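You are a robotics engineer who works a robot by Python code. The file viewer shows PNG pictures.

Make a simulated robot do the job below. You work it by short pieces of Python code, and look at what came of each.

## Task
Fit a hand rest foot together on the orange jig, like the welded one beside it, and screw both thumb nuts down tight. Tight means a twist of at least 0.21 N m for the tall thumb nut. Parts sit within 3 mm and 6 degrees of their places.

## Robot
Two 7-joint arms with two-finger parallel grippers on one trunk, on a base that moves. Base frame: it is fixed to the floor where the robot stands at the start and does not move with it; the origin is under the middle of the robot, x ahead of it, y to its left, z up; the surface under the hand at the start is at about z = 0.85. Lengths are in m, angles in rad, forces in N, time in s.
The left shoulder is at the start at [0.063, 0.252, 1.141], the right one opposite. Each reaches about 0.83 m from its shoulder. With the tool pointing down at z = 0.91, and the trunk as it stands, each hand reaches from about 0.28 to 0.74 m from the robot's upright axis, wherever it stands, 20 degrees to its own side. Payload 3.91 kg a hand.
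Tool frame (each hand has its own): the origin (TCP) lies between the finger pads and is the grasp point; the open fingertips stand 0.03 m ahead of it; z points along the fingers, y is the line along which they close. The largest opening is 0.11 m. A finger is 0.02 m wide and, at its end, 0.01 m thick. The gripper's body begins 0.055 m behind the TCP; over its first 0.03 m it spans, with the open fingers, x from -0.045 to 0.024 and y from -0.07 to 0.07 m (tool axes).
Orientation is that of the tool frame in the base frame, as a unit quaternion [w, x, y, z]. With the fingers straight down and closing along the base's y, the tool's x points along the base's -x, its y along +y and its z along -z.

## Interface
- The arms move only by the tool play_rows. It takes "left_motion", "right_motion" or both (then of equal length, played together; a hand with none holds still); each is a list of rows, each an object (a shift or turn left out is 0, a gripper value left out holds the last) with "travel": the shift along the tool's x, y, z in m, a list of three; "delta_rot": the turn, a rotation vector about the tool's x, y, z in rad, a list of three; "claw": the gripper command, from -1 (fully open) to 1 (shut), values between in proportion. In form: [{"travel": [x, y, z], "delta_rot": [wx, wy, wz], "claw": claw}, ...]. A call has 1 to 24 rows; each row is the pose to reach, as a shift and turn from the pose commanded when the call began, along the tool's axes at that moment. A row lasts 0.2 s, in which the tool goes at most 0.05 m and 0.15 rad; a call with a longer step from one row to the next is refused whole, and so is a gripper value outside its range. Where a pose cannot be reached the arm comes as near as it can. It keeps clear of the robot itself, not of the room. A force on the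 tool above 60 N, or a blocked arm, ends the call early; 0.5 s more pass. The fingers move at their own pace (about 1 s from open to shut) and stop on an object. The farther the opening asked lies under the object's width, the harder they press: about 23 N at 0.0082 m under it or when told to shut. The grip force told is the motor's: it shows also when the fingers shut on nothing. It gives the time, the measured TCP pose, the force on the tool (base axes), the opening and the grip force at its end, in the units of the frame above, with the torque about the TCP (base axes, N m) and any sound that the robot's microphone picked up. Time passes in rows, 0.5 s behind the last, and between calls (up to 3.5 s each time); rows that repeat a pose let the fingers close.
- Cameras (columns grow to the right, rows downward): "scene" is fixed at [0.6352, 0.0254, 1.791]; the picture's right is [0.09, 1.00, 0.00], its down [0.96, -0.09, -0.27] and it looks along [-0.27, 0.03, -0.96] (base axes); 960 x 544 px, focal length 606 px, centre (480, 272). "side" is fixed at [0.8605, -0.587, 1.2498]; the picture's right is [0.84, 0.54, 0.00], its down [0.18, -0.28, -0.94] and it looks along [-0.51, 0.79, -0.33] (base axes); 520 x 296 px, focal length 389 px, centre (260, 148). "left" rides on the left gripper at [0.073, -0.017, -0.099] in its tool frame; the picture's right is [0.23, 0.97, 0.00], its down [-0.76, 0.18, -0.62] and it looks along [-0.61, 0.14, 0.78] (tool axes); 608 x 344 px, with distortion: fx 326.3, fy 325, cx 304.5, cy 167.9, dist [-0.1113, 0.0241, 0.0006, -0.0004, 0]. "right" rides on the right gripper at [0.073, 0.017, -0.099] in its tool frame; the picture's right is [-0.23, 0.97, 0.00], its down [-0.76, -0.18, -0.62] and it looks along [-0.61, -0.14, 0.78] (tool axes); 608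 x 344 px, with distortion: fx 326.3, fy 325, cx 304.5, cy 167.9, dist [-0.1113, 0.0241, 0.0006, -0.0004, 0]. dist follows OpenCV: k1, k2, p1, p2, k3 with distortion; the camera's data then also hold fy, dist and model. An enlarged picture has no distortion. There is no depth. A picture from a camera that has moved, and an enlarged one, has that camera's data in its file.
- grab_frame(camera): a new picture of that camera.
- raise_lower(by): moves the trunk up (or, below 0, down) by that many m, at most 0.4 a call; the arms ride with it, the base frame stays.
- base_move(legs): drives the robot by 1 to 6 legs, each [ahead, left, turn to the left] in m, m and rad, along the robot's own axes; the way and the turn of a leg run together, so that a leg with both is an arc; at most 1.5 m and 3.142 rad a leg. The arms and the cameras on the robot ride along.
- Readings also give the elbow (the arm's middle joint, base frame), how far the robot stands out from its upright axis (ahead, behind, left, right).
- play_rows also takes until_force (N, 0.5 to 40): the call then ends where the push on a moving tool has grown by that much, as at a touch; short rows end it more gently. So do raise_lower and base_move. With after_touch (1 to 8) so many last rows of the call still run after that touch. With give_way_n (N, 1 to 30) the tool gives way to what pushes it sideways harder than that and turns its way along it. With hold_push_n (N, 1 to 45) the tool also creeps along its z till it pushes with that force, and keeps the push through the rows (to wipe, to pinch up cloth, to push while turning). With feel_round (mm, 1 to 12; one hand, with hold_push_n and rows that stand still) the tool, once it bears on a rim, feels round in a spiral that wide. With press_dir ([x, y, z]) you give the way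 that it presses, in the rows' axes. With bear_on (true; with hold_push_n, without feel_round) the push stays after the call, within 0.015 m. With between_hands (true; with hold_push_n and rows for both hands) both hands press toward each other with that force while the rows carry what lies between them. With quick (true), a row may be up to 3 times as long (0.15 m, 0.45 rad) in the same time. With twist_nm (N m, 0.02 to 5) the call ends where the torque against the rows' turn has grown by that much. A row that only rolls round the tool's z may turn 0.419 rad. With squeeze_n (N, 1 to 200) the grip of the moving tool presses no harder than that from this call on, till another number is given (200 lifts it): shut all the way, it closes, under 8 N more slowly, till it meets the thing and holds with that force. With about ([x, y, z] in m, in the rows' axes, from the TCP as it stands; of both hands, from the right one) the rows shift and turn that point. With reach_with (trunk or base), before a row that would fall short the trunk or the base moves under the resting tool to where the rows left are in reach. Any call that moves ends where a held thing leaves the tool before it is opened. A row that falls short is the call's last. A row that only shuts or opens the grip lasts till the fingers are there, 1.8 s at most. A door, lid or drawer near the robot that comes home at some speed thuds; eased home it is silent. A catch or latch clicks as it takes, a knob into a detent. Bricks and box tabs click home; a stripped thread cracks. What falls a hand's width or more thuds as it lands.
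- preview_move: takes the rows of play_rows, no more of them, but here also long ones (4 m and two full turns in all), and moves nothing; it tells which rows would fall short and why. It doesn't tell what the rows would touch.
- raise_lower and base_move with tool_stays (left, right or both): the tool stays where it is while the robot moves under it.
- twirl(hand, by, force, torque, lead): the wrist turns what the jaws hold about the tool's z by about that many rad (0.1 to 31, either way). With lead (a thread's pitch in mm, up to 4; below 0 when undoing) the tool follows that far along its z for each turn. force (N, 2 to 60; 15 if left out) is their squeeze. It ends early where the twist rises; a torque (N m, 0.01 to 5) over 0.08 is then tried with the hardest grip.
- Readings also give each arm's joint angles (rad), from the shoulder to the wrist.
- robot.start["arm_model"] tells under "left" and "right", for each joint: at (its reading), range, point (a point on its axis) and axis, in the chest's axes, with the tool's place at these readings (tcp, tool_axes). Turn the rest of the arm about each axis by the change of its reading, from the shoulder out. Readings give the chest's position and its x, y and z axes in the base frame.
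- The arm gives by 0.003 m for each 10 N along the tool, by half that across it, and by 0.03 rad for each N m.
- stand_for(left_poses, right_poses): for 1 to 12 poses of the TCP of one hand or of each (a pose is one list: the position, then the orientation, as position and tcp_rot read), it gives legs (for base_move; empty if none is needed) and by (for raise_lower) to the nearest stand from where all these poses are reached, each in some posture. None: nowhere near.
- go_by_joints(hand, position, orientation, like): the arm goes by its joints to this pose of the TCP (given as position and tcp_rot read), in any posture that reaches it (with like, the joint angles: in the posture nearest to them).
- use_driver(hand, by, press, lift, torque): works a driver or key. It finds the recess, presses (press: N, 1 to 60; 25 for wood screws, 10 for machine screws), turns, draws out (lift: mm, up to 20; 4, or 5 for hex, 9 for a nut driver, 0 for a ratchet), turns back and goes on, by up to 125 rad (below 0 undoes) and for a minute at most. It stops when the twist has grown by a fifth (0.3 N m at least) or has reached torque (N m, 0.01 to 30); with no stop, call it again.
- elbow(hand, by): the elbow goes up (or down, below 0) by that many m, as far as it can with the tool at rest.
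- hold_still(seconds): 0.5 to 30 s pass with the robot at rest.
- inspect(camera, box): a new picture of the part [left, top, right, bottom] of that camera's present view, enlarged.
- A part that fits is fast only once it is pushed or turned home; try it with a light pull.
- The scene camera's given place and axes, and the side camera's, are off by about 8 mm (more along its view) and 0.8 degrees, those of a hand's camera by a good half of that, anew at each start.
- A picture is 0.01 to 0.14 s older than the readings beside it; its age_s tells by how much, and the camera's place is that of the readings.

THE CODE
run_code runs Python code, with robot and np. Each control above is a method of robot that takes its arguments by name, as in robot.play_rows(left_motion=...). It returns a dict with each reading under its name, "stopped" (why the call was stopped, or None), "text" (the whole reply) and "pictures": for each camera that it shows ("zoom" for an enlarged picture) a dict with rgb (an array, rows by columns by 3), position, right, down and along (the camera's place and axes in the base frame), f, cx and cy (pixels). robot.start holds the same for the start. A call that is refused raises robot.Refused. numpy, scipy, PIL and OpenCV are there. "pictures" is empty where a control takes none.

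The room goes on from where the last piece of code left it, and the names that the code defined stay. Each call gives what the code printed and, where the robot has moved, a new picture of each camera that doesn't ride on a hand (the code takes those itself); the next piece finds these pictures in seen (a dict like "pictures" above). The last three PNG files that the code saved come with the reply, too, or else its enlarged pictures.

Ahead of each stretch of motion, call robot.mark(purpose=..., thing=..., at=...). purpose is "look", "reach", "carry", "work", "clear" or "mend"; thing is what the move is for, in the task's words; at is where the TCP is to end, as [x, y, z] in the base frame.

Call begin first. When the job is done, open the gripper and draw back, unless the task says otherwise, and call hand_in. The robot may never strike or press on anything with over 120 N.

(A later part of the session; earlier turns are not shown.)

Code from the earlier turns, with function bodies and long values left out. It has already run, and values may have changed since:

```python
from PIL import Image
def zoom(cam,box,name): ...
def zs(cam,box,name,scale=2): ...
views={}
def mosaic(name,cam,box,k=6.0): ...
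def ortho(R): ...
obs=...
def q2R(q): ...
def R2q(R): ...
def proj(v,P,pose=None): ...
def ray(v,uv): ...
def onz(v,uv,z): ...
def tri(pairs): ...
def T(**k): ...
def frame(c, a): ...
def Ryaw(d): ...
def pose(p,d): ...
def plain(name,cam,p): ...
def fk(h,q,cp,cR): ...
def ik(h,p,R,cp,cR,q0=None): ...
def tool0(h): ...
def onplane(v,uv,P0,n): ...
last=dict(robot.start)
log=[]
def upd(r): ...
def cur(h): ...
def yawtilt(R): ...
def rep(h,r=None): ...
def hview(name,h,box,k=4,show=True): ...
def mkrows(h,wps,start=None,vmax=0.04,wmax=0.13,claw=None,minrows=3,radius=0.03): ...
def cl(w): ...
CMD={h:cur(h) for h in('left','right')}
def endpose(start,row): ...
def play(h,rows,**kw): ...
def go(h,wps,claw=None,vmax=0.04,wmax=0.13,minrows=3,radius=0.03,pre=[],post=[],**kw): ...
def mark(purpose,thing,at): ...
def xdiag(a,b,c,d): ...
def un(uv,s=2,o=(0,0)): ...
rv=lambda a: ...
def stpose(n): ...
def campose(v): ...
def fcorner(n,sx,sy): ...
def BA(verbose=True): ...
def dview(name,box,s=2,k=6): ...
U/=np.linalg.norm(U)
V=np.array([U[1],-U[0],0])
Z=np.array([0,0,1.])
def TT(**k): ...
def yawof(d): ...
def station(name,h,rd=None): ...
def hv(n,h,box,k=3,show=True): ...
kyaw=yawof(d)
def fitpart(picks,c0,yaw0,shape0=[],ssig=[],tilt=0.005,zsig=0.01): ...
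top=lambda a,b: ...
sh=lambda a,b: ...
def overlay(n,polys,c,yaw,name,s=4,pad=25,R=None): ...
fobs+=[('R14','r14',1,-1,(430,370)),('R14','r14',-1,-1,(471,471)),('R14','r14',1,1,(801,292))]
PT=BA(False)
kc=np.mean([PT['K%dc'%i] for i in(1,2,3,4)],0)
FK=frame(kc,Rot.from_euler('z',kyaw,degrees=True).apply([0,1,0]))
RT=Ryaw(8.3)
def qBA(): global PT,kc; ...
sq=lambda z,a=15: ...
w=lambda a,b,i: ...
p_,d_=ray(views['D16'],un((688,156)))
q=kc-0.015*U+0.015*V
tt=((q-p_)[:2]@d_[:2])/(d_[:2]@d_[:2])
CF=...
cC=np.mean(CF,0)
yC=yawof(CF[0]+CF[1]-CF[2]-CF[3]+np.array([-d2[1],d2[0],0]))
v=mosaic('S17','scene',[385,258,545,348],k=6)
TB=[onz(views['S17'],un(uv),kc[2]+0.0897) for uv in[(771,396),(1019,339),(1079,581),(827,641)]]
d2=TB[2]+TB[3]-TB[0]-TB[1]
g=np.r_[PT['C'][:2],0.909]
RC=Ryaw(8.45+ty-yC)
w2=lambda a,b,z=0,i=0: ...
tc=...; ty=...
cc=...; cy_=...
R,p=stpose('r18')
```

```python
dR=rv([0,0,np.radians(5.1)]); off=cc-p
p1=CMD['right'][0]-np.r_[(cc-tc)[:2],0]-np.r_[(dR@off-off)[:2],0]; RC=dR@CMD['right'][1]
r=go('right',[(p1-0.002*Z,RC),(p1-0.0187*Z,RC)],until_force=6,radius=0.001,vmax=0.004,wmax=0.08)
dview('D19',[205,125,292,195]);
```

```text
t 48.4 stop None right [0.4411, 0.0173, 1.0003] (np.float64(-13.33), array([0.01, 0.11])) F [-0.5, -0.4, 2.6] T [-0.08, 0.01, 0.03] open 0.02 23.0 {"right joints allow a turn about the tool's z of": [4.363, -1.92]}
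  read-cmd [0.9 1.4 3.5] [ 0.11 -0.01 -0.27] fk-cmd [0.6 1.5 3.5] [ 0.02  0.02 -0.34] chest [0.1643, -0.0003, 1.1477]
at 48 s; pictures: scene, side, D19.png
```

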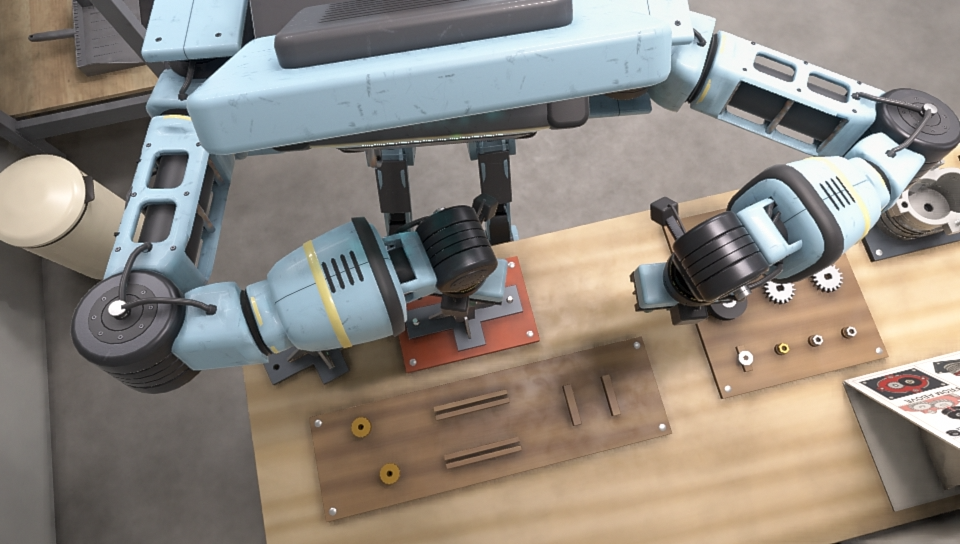

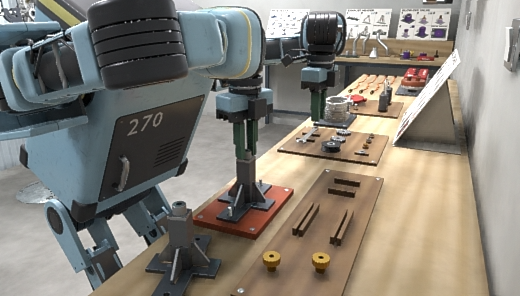

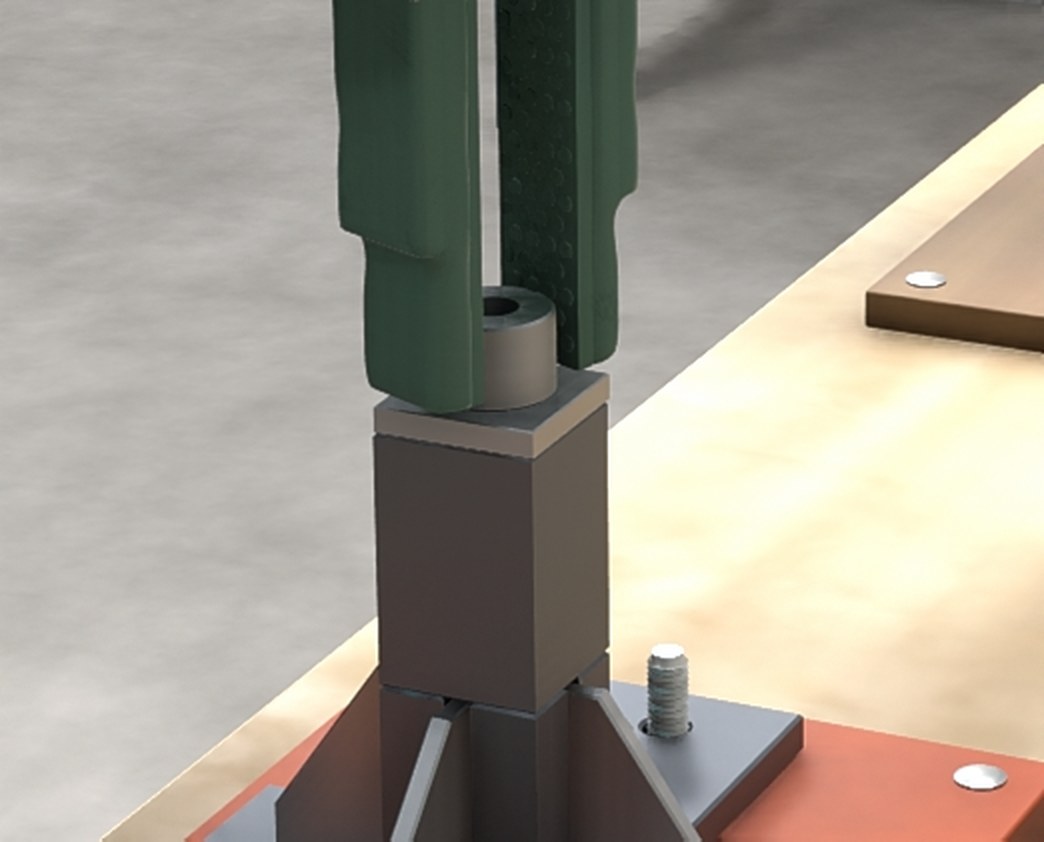

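```python
def zat(n,uv,q):
    p_,d_=ray(views[n],uv); tt=((q-p_)[:2]@d_[:2])/(d_[:2]@d_[:2]); return (p_+tt*d_)[2]
pcam=campose(views['D14'])[1]; dd=pcam-PT['N1']; dd[2]=0; dd/=np.linalg.norm(dd)
print('nut top',PT['N1'],PT['N2'],'head bottom',zat('D14',un((232,745)),PT['N1']+0.0148*dd),'bottom',zat('D14',un((234,806)),PT['N1']+0.0085*dd))
CMD['right']=(np.array([0.4406,0.0168,0.9993]),Ryaw(-13.3))
mark('clear','cap of the foot',[0.44,0.017,1.03])
r=play('right',[{'claw':cl(0.046)}])
RN=Ryaw(-37); g=np.r_[PT['N1'][:2],PT['N1'][2]-0.0105+0.028]
mark('reach','first thumb nut',g)
p=CMD['right'][0]
r=go('right',[([p[0],p[1],1.04],CMD['right'][1]),([g[0]-0.03,g[1]+0.03,1.02],RN),([g[0],g[1],0.96],RN),(g,RN)],radius=0.02); print(r['right_joint angles'],r['right_elbow'])
hv('R20','right',[180,0,440,220],k=4)
dview('D20',[228,215,315,290]);
```

```text
nut top [ 0.5986 -0.1447  0.8876] [ 0.6664 -0.1069  0.8876] head bottom 0.8775526192486739 bottom 0.8633144704890998
t 49.2 stop None right [0.4412, 0.0164, 0.9984] (np.float64(-13.33), array([0.01, 0.11])) F [0.2, 0.3, 0.2] T [-0.01, -0.02, 0.0] open 0.046 0.1 {'left_mean force': [0.14, -0.02, -0.11], 'right_mean force': [-0.13, -0.07, 0.88], "right joints allow a turn about the tool's z of": [4.363, -1.92]}
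  read-cmd [ 0.6 -0.4 -0.9] [ 0.11 -0.01 -0.03] fk-cmd [ 0.4  0.4 -1.1] [-0.03 -0.04 -0.12] chest [0.1645, -0.0002, 1.1476]
t 51.9 stop None right [0.5999, -0.1433, 0.9034] (np.float64(-36.62), array([0., 0.])) F [-0.1, 0.0, -0.3] T [-0.01, 0.0, -0.02] open 0.046 0.0 {"right joints allow a turn about the tool's z of": [4.189, -1.745]}
  read-cmd [ 1.3  1.4 -1.7] [0.   0.   0.38] fk-cmd [ 1.2  1.7 -1.4] [-0.11  0.    0.32] chest [0.1647, 0.0, 1.1473]
[2.094, 0.609, -1.777, 1.85, -1.574, 1.393, -1.265] [0.4739, -0.4161, 1.1472]
R20 (892, 1081, 3) cam in tool [ 0.074   0.0169 -0.0982] [-0.0666  0.0847  0.0774]
at 52 s; pictures: scene, side, R20.png, D20.png
```

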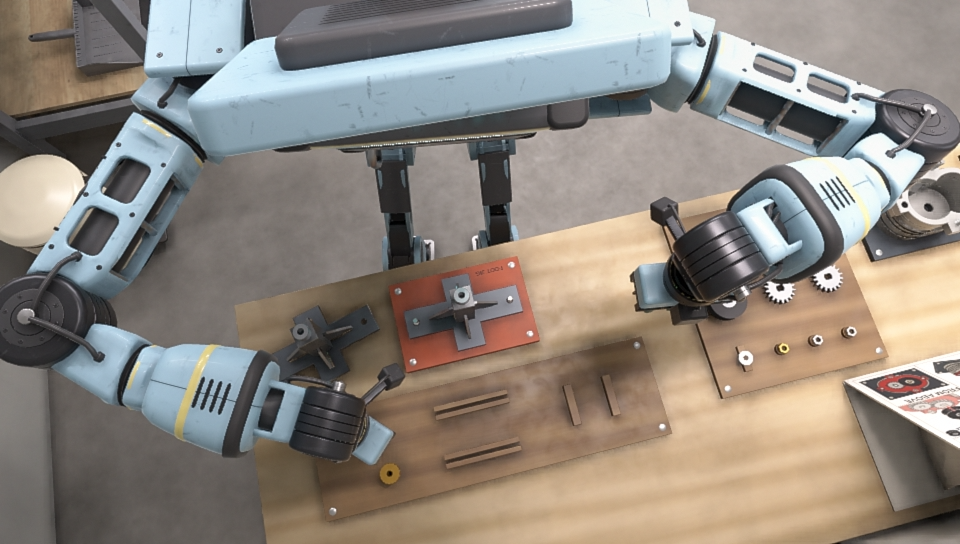

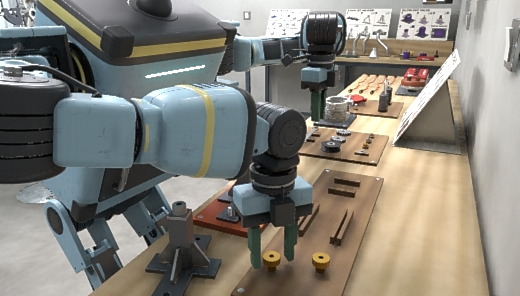

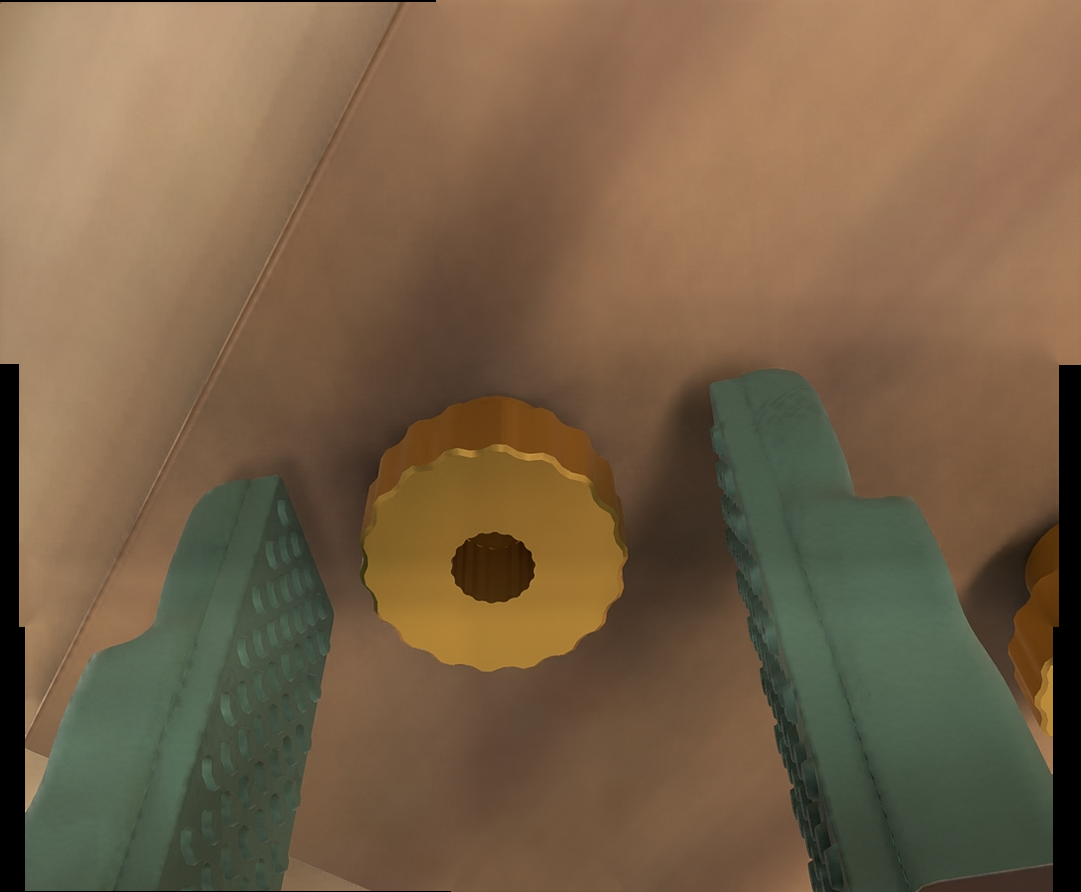

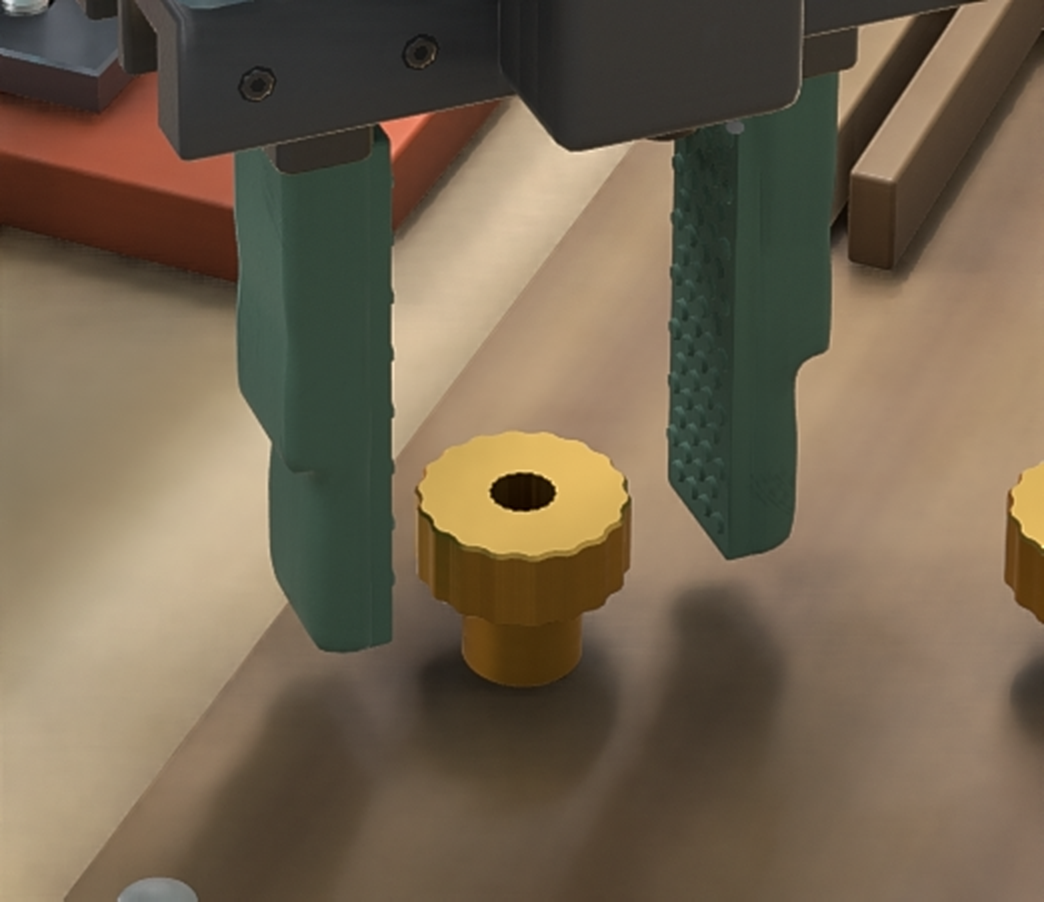

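```python
obs['R20']=dict(N1=(493,567.5))
fobs+=[('R20','r20',1,-1,(279,474)),('R20','r20',-1,-1,(334,613)),('R20','r20',1,1,(710,383)),('D20','r20',1,1,un((669,482))),('D20','r20',-1,1,un((728,560))),('D20','r20',-1,-1,un((392,641)))]
qBA(); R,p=stpose('r20'); print(R.T@(PT['N1']-p),p)
CMD['right']=(p,Ryaw(-36.7)); RN=Ryaw(-36.7)
g=np.r_[PT['N1'][:2],0.9043]
r=go('right',[(g,RN)],minrows=1,claw=cl(0.038),post=[{'claw':1.0}])
if 0.026<last['right_opening']<0.031:
    t=PT['T1']; zc=0.9043+t[2]-0.8626   # nut bottom at stud top
    mark('carry','first thumb nut',[t[0],t[1],zc])
    r=go('right',[([g[0],g[1],0.965],RN),([t[0],t[1],0.965],RN),([t[0],t[1],zc+0.004],RN)],radius=0.025); print(r['right_joint angles'],r['right_elbow'])
    hv('R21','right',[120,0,500,220],k=3)
    dview('D21',[190,165,277,235]);
```

```text
['R20 {} 0.02', 'right [ 0.0036  0.0018 -0.0019  0.0005  0.0004  0.0035] [0.0013 0.0012 0.0009 0.0002 0.0011 0.0014]', 'r20 [-0.0002  0.0001 -0.0001 -0.0003  0.0001  0.0002] [ 0.5995 -0.143   0.9037] (np.float64(-36.65), array([-0.01, -0.06]))']
[-0.0004 -0.0019  0.0162] [ 0.5995 -0.143   0.9037]
t 52.9 stop None right [0.5987, -0.1442, 0.9039] (np.float64(-36.98), array([0.11, 0.33])) F [0.0, 0.1, 0.6] T [0.03, 0.0, 0.0] open 0.0267 22.9 {"right joints allow a turn about the tool's z of": [4.189, -1.745]}
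  read-cmd [-0.   0.5 -0.4] [ 0.33 -0.11 -0.28] fk-cmd [-0.7  0.   0.1] [ 0.27 -0.03 -0.15] chest [0.1647, 0.0, 1.1473]
t 55.0 stop None right [0.4509, -0.0547, 0.936] (np.float64(-36.98), array([0.11, 0.33])) F [0.0, -0.2, -1.3] T [0.01, 0.04, -0.03] open 0.0267 22.4 {"right joints allow a turn about the tool's z of": [3.665, -2.269]}
  read-cmd [ 0.2  1.6 -0. ] [ 0.33 -0.11 -0.28] fk-cmd [ 0.9  1.6 -0.7] [ 0.27 -0.15 -0.24] chest [0.1655, 0.0013, 1.1463]
[2.166, 0.412, -1.733, 2.248, -1.55, 1.407, -0.672] [0.4991, -0.3574, 1.1727]
R21 (671, 1181, 3) cam in tool [ 0.0723  0.0162 -0.0979] [-0.0407  0.1474 -0.1325]
at 55 s; pictures: scene, side, R21.png, D21.png
```

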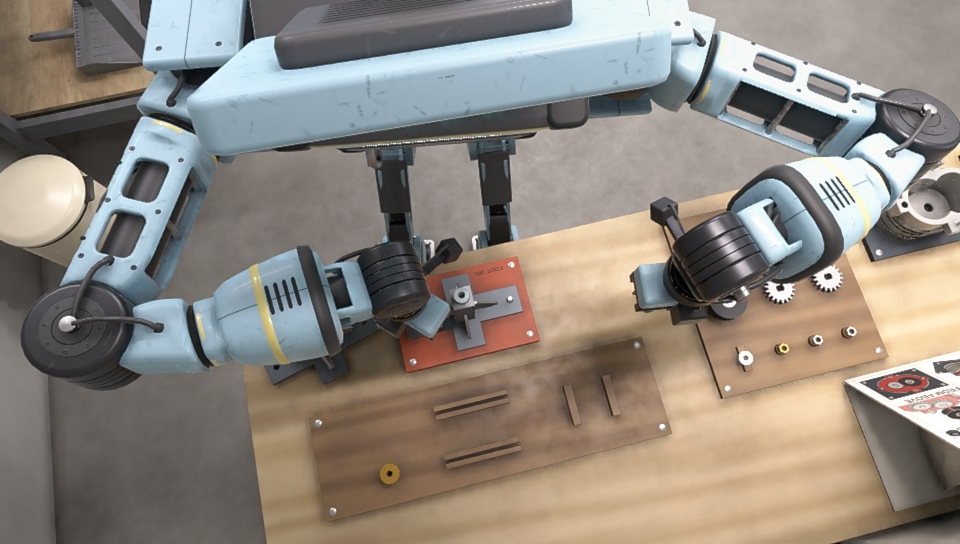

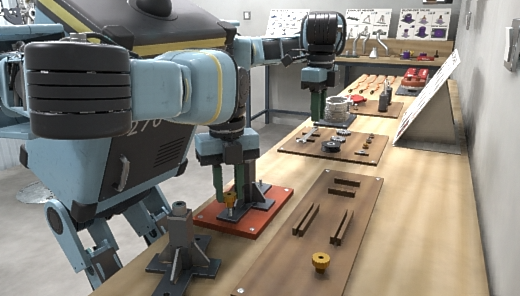

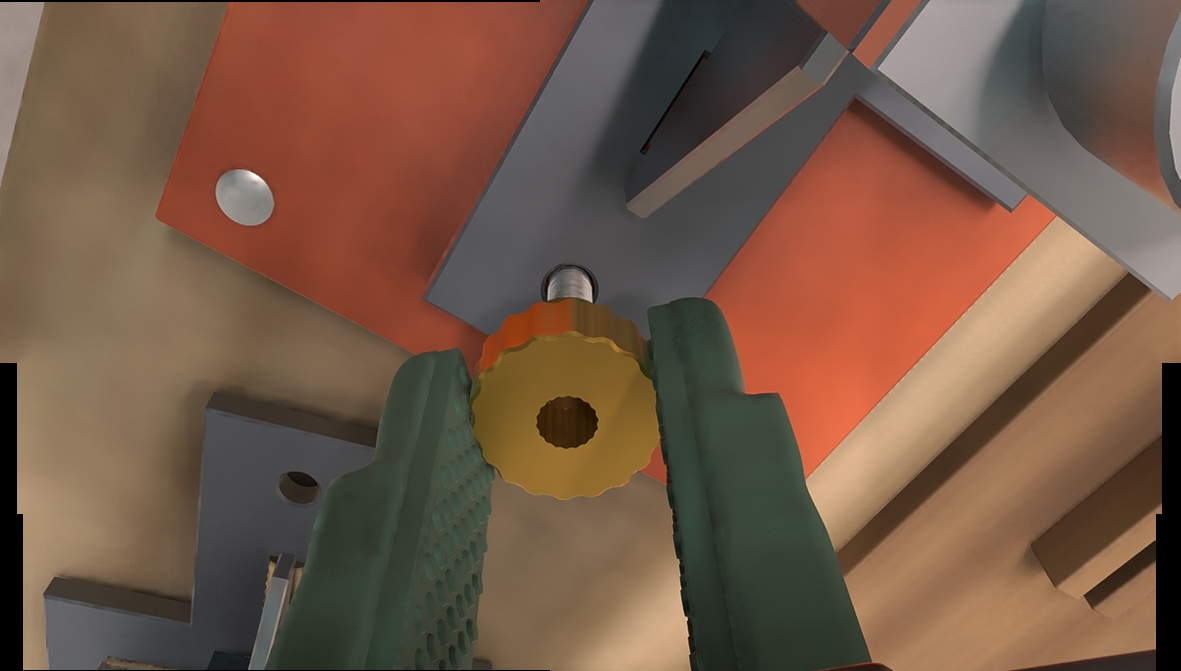

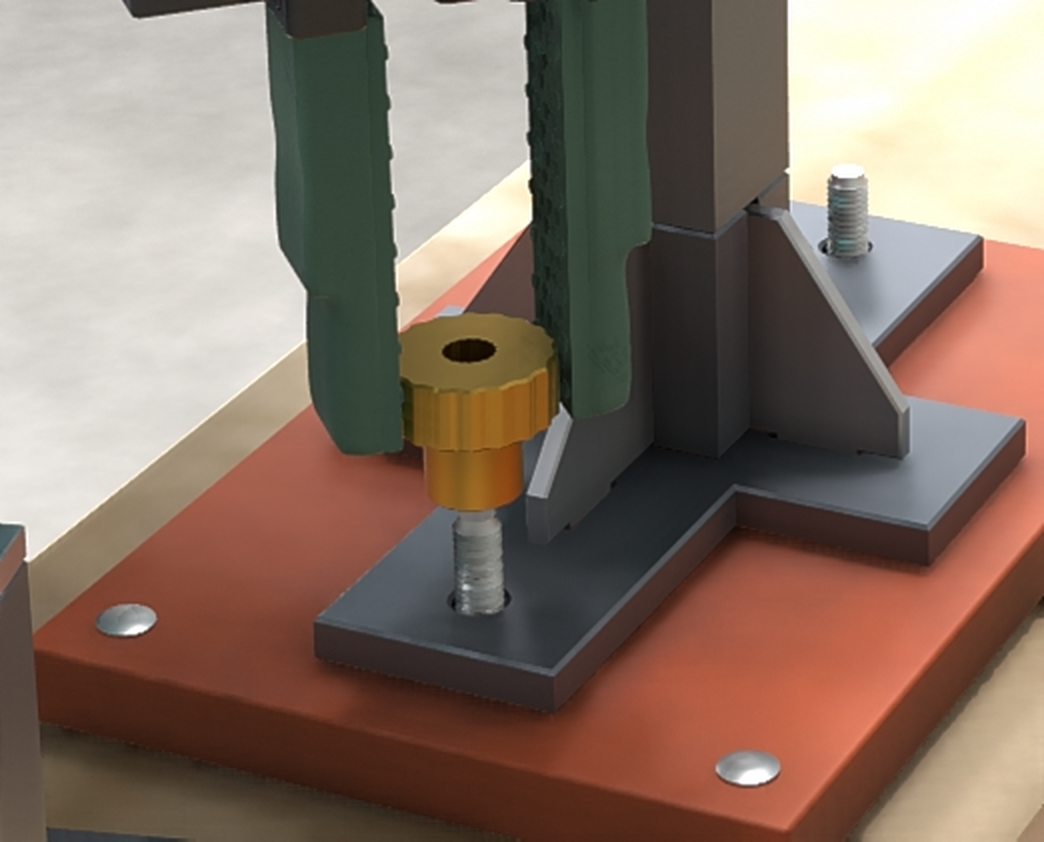

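```python
obs['S17']=dict(PC1=un((221,646)),PC2=un((1574,324)),PC3=un((1659,643)),PC4=un((1143,765)),PC5=un((1213,1039)))
obs['D7j'].update(PC1=un((290,621)),PC3=un((959,237)),PC5=un((1001,420)))
obs['L12'].update(PC2=(1260,193),PC3=(1162,374))
obs['R21']=dict(J1=(244.7,197.3),SH2=(298.7,488.7),PC1=(423,299),PC5=(1012,212))
qBA(); R,p=stpose('r21')
n=TT(R21=(567,422),D21=un((469,350))); print('nut-stud',(n-PT['T1'])*1000,'nut in tool',R.T@(n-p)*1000,'tcp-stud',(p-PT['T1'])*1000)
circ=lambda r_,z:[(r_*np.cos(a),r_*np.sin(a),z) for a in np.linspace(0,2*np.pi,25)[:-1]]
overlay('R21',[circ(4,-16),circ(4.2,(n-PT['T1'])[2]*1000)],PT['T1'],0,'a.png',s=4)
overlay('D21',[circ(4,-16),circ(4.2,(n-PT['T1'])[2]*1000),circ(8,(n-PT['T1'])[2]*1000-25)],PT['T1'],0,'b.png',s=4)
```

```text
["R21 {'J1': [9.6, 22.4], 'SH2': [-17.7, -10.5], 'PC1': [-12.7, 7.9], 'PC5': [18.4, -19.2]} 15.6", 'right [ 0.0042  0.0061 -0.0125  0.0001 -0.0011  0.0029] [0.0013 0.0012 0.0009 0.0002 0.0011 0.0014]', 'r21 [ 0.0012  0.0214  0.0784 -0.0062  0.0183  0.0234] [ 0.4451 -0.0364  0.959 ] (np.float64(-32.47), array([-1.12,  0.33]))']
  resid 28.5 {'R21': (567, 422), 'D21': (234.25, 174.75)}
nut-stud [ 0.8989  6.9113 27.5419] nut in tool [-14.7293  -8.6717  46.539 ] tcp-stud [-5.9584 21.8641 74.3117]
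at 55 s; pictures: a.png, b.png
```

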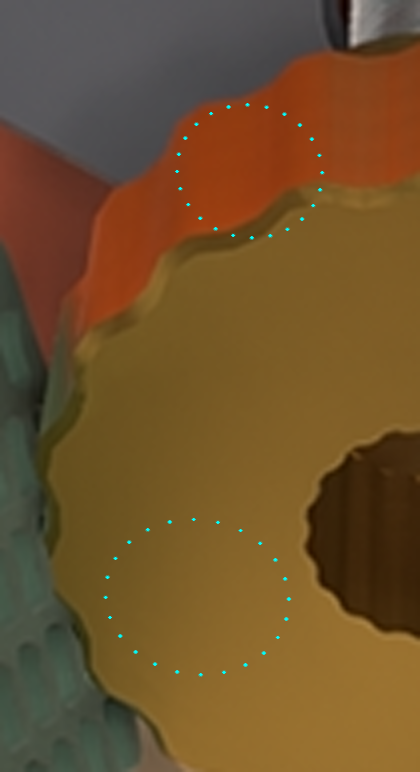

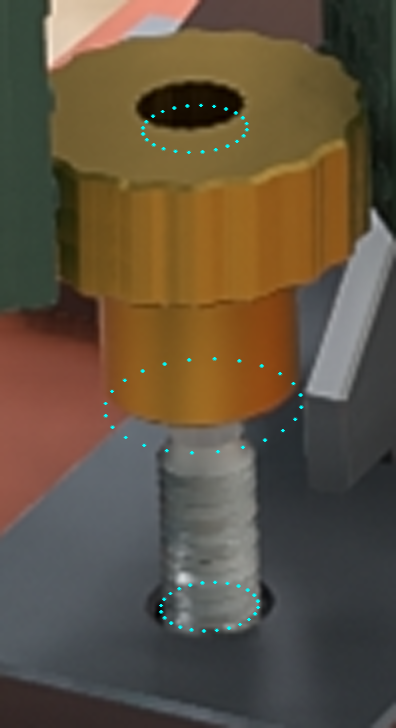

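```python
obs['S11']=dict(PC6=un((878,998)),PC7=un((815,723)))
obs['D7j'].update(PC6=un((905,528)),PC7=un((712,489)))
obs['R21']=dict(J1=(244.7,197.3),SH2=(298.7,488.7),PC1=(423,299),PC6=(1012,212),PC7=(857,94))
obs['R21']=obs.pop('R21')
qBA(); qBA(); R,p=stpose('r21')
n=TT(R21=(567,422),D21=un((469,350))); print('nut-stud',(n-PT['T1'])*1000,'nut in tool',R.T@(n-p)*1000,'tcp-stud',(p-PT['T1'])*1000)
overlay('R21',[circ(4,-16),circ(4.2,(n-PT['T1'])[2]*1000)],PT['T1'],0,'a.png',s=4)
overlay('D21',[circ(4,-16),circ(4.2,(n-PT['T1'])[2]*1000),circ(8,(n-PT['T1'])[2]*1000-25)],PT['T1'],0,'b.png',s=4)
```

```text
['R21 {} 0.25', 'right [ 0.0036  0.0019 -0.0021  0.0004  0.0005  0.0035] [0.0013 0.0012 0.0009 0.0002 0.0011 0.0014]', 'r21 [-0.0011  0.0016  0.0011 -0.0011 -0.0013  0.0003] [ 0.4502 -0.056   0.9359] (np.float64(-36.89), array([0.04, 0.24]))']
['R21 {} 0.25', 'right [ 0.0036  0.0019 -0.0021  0.0004  0.0005  0.0035] [0.0013 0.0012 0.0009 0.0002 0.0011 0.0014]', 'r21 [-0.0011  0.0016  0.0011 -0.0011 -0.0013  0.0003] [ 0.4502 -0.056   0.9359] (np.float64(-36.89), array([0.04, 0.24]))']
nut-stud [-0.7811  0.4641 29.1416] nut in tool [ 0.222   0.155  16.2987] tcp-stud [-0.7076  0.1392 45.4391]
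at 55 s; pictures: a.png, b.png
```

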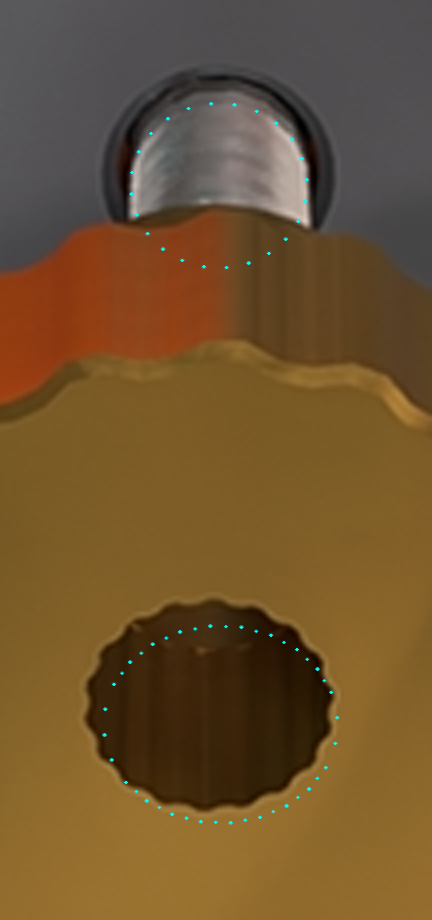

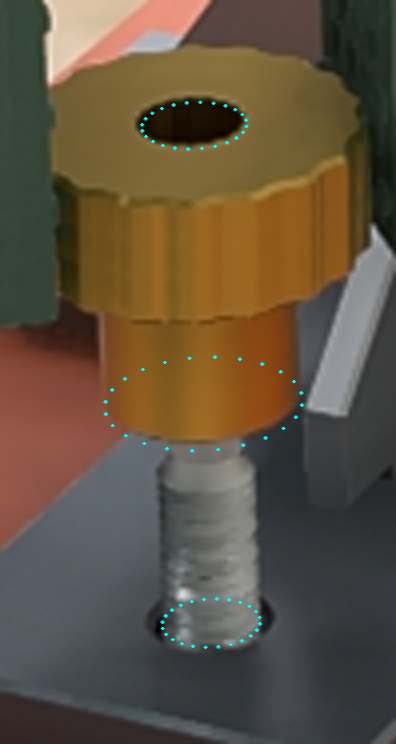

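```python
CMD['right']=(p,Ryaw(-36.8)); RN=Ryaw(-36.8)
p1=p+[0.00065,-0.00035,0]
r=go('right',[(p1-0.002*Z,RN),(p1-0.019*Z,RN)],until_force=3,radius=0.001,vmax=0.002)
dview('D22',[190,165,277,235]); hv('R22','right',[120,0,500,220],k=3);
```

```text
t 57.2 stop stopped in row 9 (right hand): the force on the tool changed by as much as was asked; the commanded pose now lies on the row's line, as far along as the tool got right [0.4507, -0.0564, 0.9261] (np.float64(-36.98), array([-0.04,  0.25])) F [-0.6, 0.3, -1.0] T [0.02, 0.01, 0.0] open 0.0267 23.1 {"right joints allow a turn about the tool's z of": [3.665, -2.269], 'stopped in row 9 (right hand)': "the force on the tool changed by as much as was asked; the commanded pose now lies on the row's line, as far along as the tool got"}
  read-cmd [-0.1 -0.   9.2] [ 0.25  0.04 -0.18] fk-cmd [1.8 0.8 7.7] [ 0.16 -0.12 -0.19] chest [0.1655, 0.0014, 1.1463]
R22 (671, 1181, 3) cam in tool [ 0.0733  0.0171 -0.0989] [-0.0646  0.1356  0.0691]
at 57 s; pictures: scene, side, D22.png, R22.png
```

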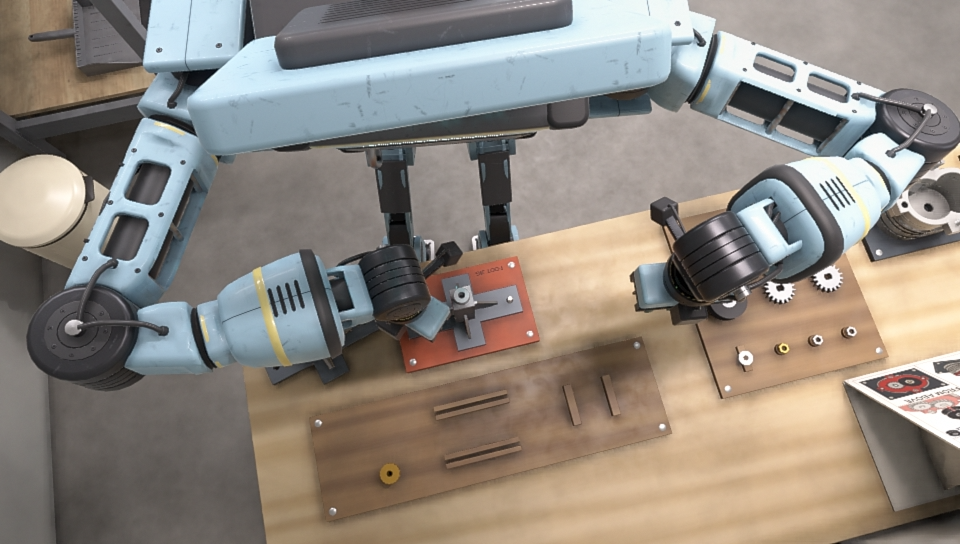

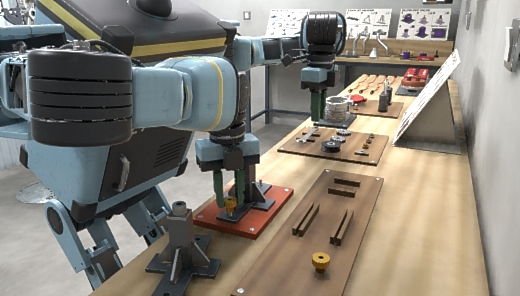

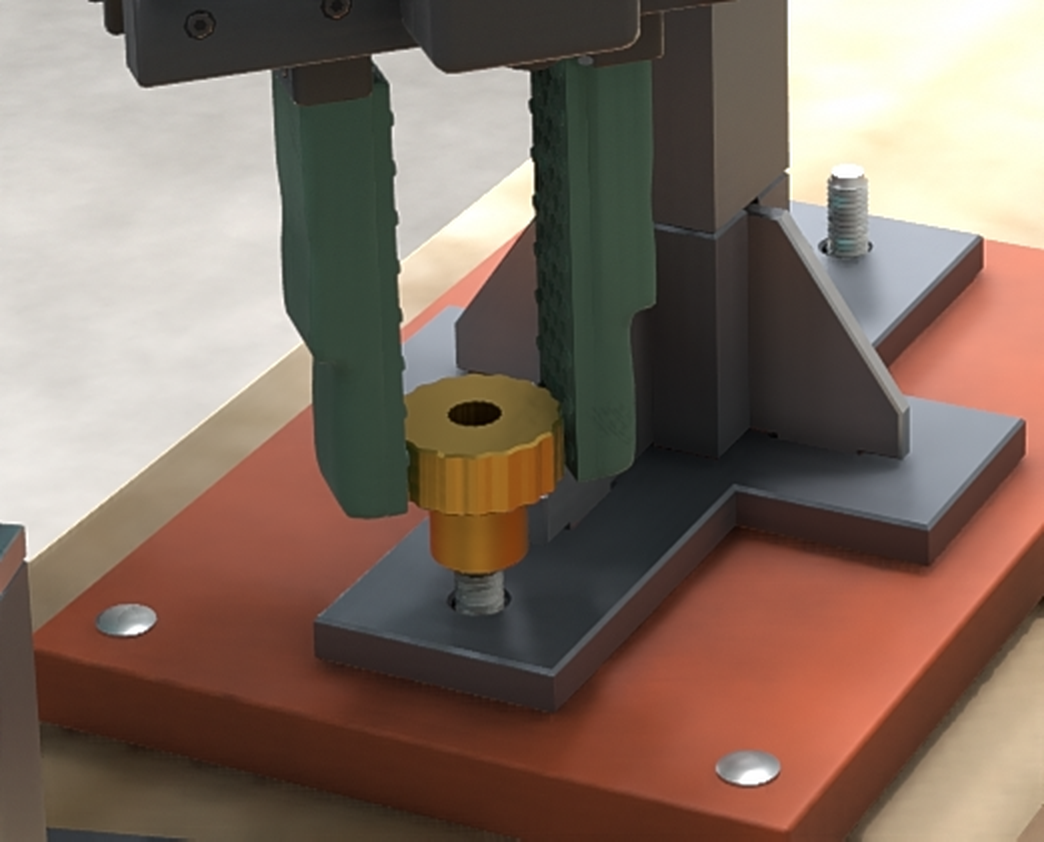

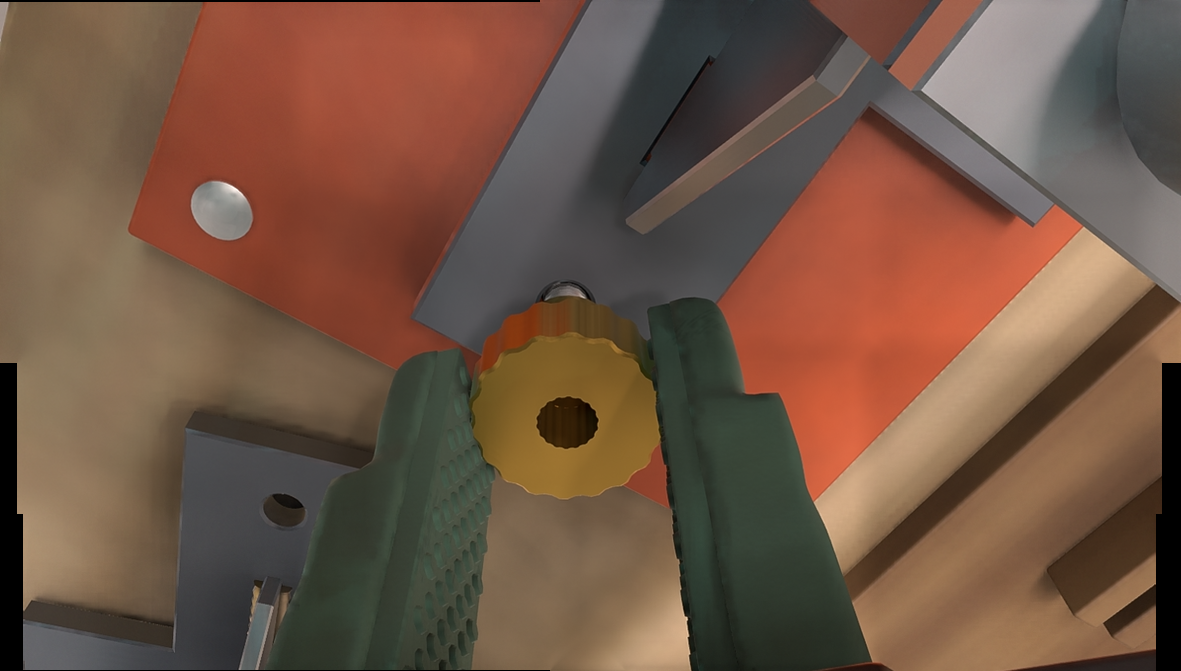

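```python
mark('work','first thumb nut',[PT['T1'][0],PT['T1'][1],0.915])
print('nut top',zat('D22',un((474.5,412.5)),PT['T1'])-kc[2])
r=upd(robot.twirl(hand='right',by=6.28,force=15,lead=1.25)); print(r['text']); rep('right')
dview('D23',[190,165,277,235]);
```

```text
nut top 0.03446369040723729
time_s: 69.3
left_position: [0.4806, 0.2803, 1.0193]
left_tcp_rot: [-0.001, -0.002, 1.0, 0.002]
left_wrist_force: [1.2, 0.2, 0.8]
left_mean force: [-0.33, 0.04, 0.23]
left_torque: [0.02, 0.01, 0.0]
left_opening: 0.02
left_gripper_force: 0.1
left_joint angles: [1.99, 1.161, -1.251, 2.335, 1.752, -1.785, 1.196]
left_elbow: [0.3423, 0.5464, 1.1426]
right_position: [0.4503, -0.0564, 0.9251]
right_tcp_rot: [-0.002, 0.949, -0.317, 0.001]
right_wrist_force: [-0.1, 0.2, 0.5]
right_mean force: [0.13, -0.44, 0.47]
right_torque: [-0.01, 0.0, 0.03]
right_opening: 0.0417
right_gripper_force: 0.1
right_joint angles: [1.766, 0.41, -1.401, 2.244, -1.733, 1.77, 2.442]
right_elbow: [0.4915, -0.3582, 1.0582]
trunk travel left (down, up): [-0.401, 0.113]
robot x, y, heading: [0.1184, 0.0011, -0.002]
stands out: [0.436, 0.29, 0.614, 0.422]
chest position: [0.1656, 0.0012, 1.1462]
chest axes: [[0.8937, 0.0, -0.4487], [0.0, 1.0, 0.0001], [0.4487, -0.0001, 0.8937]]
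fingers rolled: 6.283
strokes: 3
t 69.3 stop None right [0.4503, -0.0564, 0.9251] (np.float64(143.06), array([0.18, 0.18])) F [-0.1, 0.2, 0.5] T [-0.01, 0.0, 0.03] open 0.0417 0.1 {"left joints allow a turn about the tool's z of": [4.189, -1.745], 'left_mean force': [-0.33, 0.04, 0.23], 'right_mean force': [0.13, -0.44, 0.47], "right joints allow a turn about the tool's z of": [3.665, -2.269], 'stopped in row 12 (right hand)': "the force on the tool changed by as much as was asked; the commanded pose now lies on the row's line, as far along as the tool got", 'stopped in row 9 (right hand)': "the force on the tool changed by as much as was asked; the commanded pose now lies on the row's line, as far along as the tool got", 'fingers rolled': 6.283, 'strokes': 3}
at 69 s; pictures: scene, side, D23.png
```

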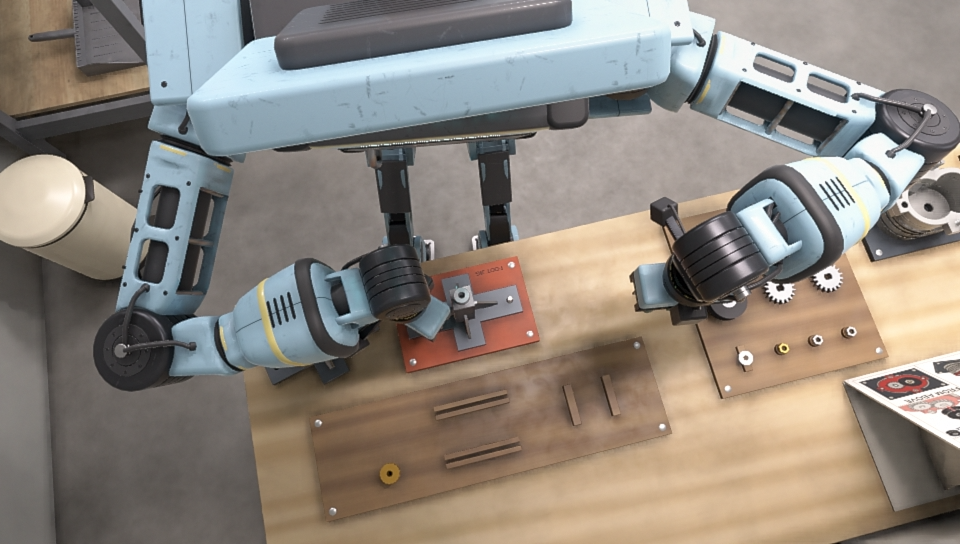

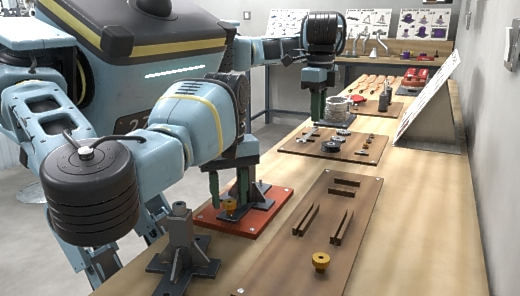

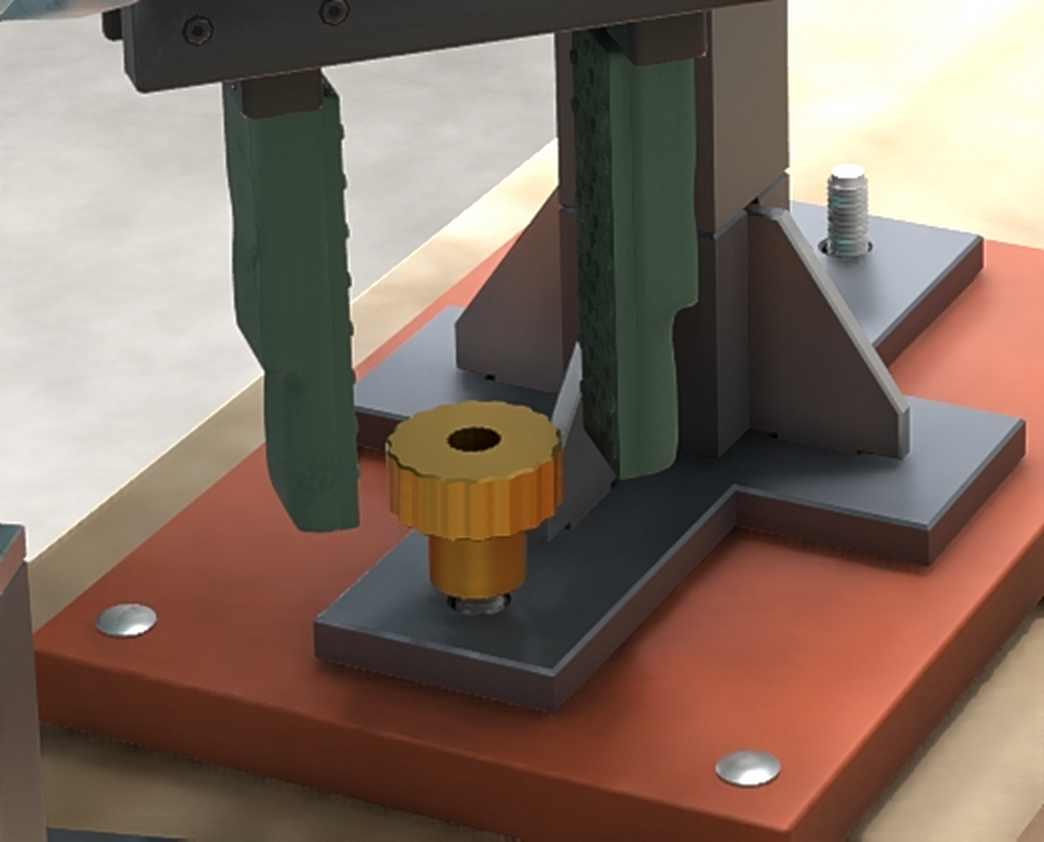

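```python
print('nut top',zat('D23',un((474.5,439)),PT['T1'])-kc[2])
def rep(h,r=None):
    r=log[-1] if r is None else r
    print('t',r.get('time_s'),'stop',r.get('stopped'),h,r[h+'_position'],yawtilt(q2R(r[h+'_tcp_rot'])),'F',r[h+'_wrist_force'],'T',r[h+'_torque'],'open',r[h+'_opening'],r[h+'_gripper_force'],'elbow',r[h+'_elbow'],{k:v for k,v in r.items() if k not in robot.start and 'allow' not in k and 'stopped' not in k})
OPEN=cl(0.036); GRIP=cl(0.0225)
def row(z,a,c=None,xy=(0,0)):
    d={'travel':[float(xy[0]),float(xy[1]),float(z)],'delta_rot':[0,0,float(a)]}
    if c is not None: d['claw']=c
    return d
CMD['right']=(np.array([0.4508,-0.0563,0.9242]),Ryaw(143.1))
rows=[row(0,0,OPEN)]+[row(0,-np.pi*(i+1)/8) for i in range(8)]+[row(0.005,-np.pi),row(0.005,-np.pi,GRIP)]+[row(0.005+0.00015*(i+1),-np.pi+np.pi/8*(i+1)) for i in range(4)]
rows+=[row(0.0056,-np.pi/2,OPEN)]
try:
    r=play('right',rows)
    dview('D24',[190,165,277,235]); hv('R24','right',[120,0,500,220],k=3)
except robot.Refused as e: print('refused',e)
```

```text
nut top 0.029700172488684173
t 73.5 stop None right [0.4498, -0.0561, 0.9186] (np.float64(-126.77), array([0.31, 0.41])) F [-0.2, -0.3, 0.0] T [-0.04, 0.05, -0.01] open 0.0358 0.0 elbow [0.4931, -0.3596, 1.085] {}
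  read-cmd [-1.   0.2  0. ] [ 0.41 -0.31  0.13] fk-cmd [-0.1 -0.3  0.6] [ 0.4  -0.4   0.06] chest [0.164, -0.0005, 1.1482]
R24 (671, 1181, 3) cam in tool [ 0.0741  0.0171 -0.0991] [0.0718 0.1518 0.1711]
at 73 s; pictures: scene, side, D24.png, R24.png
```

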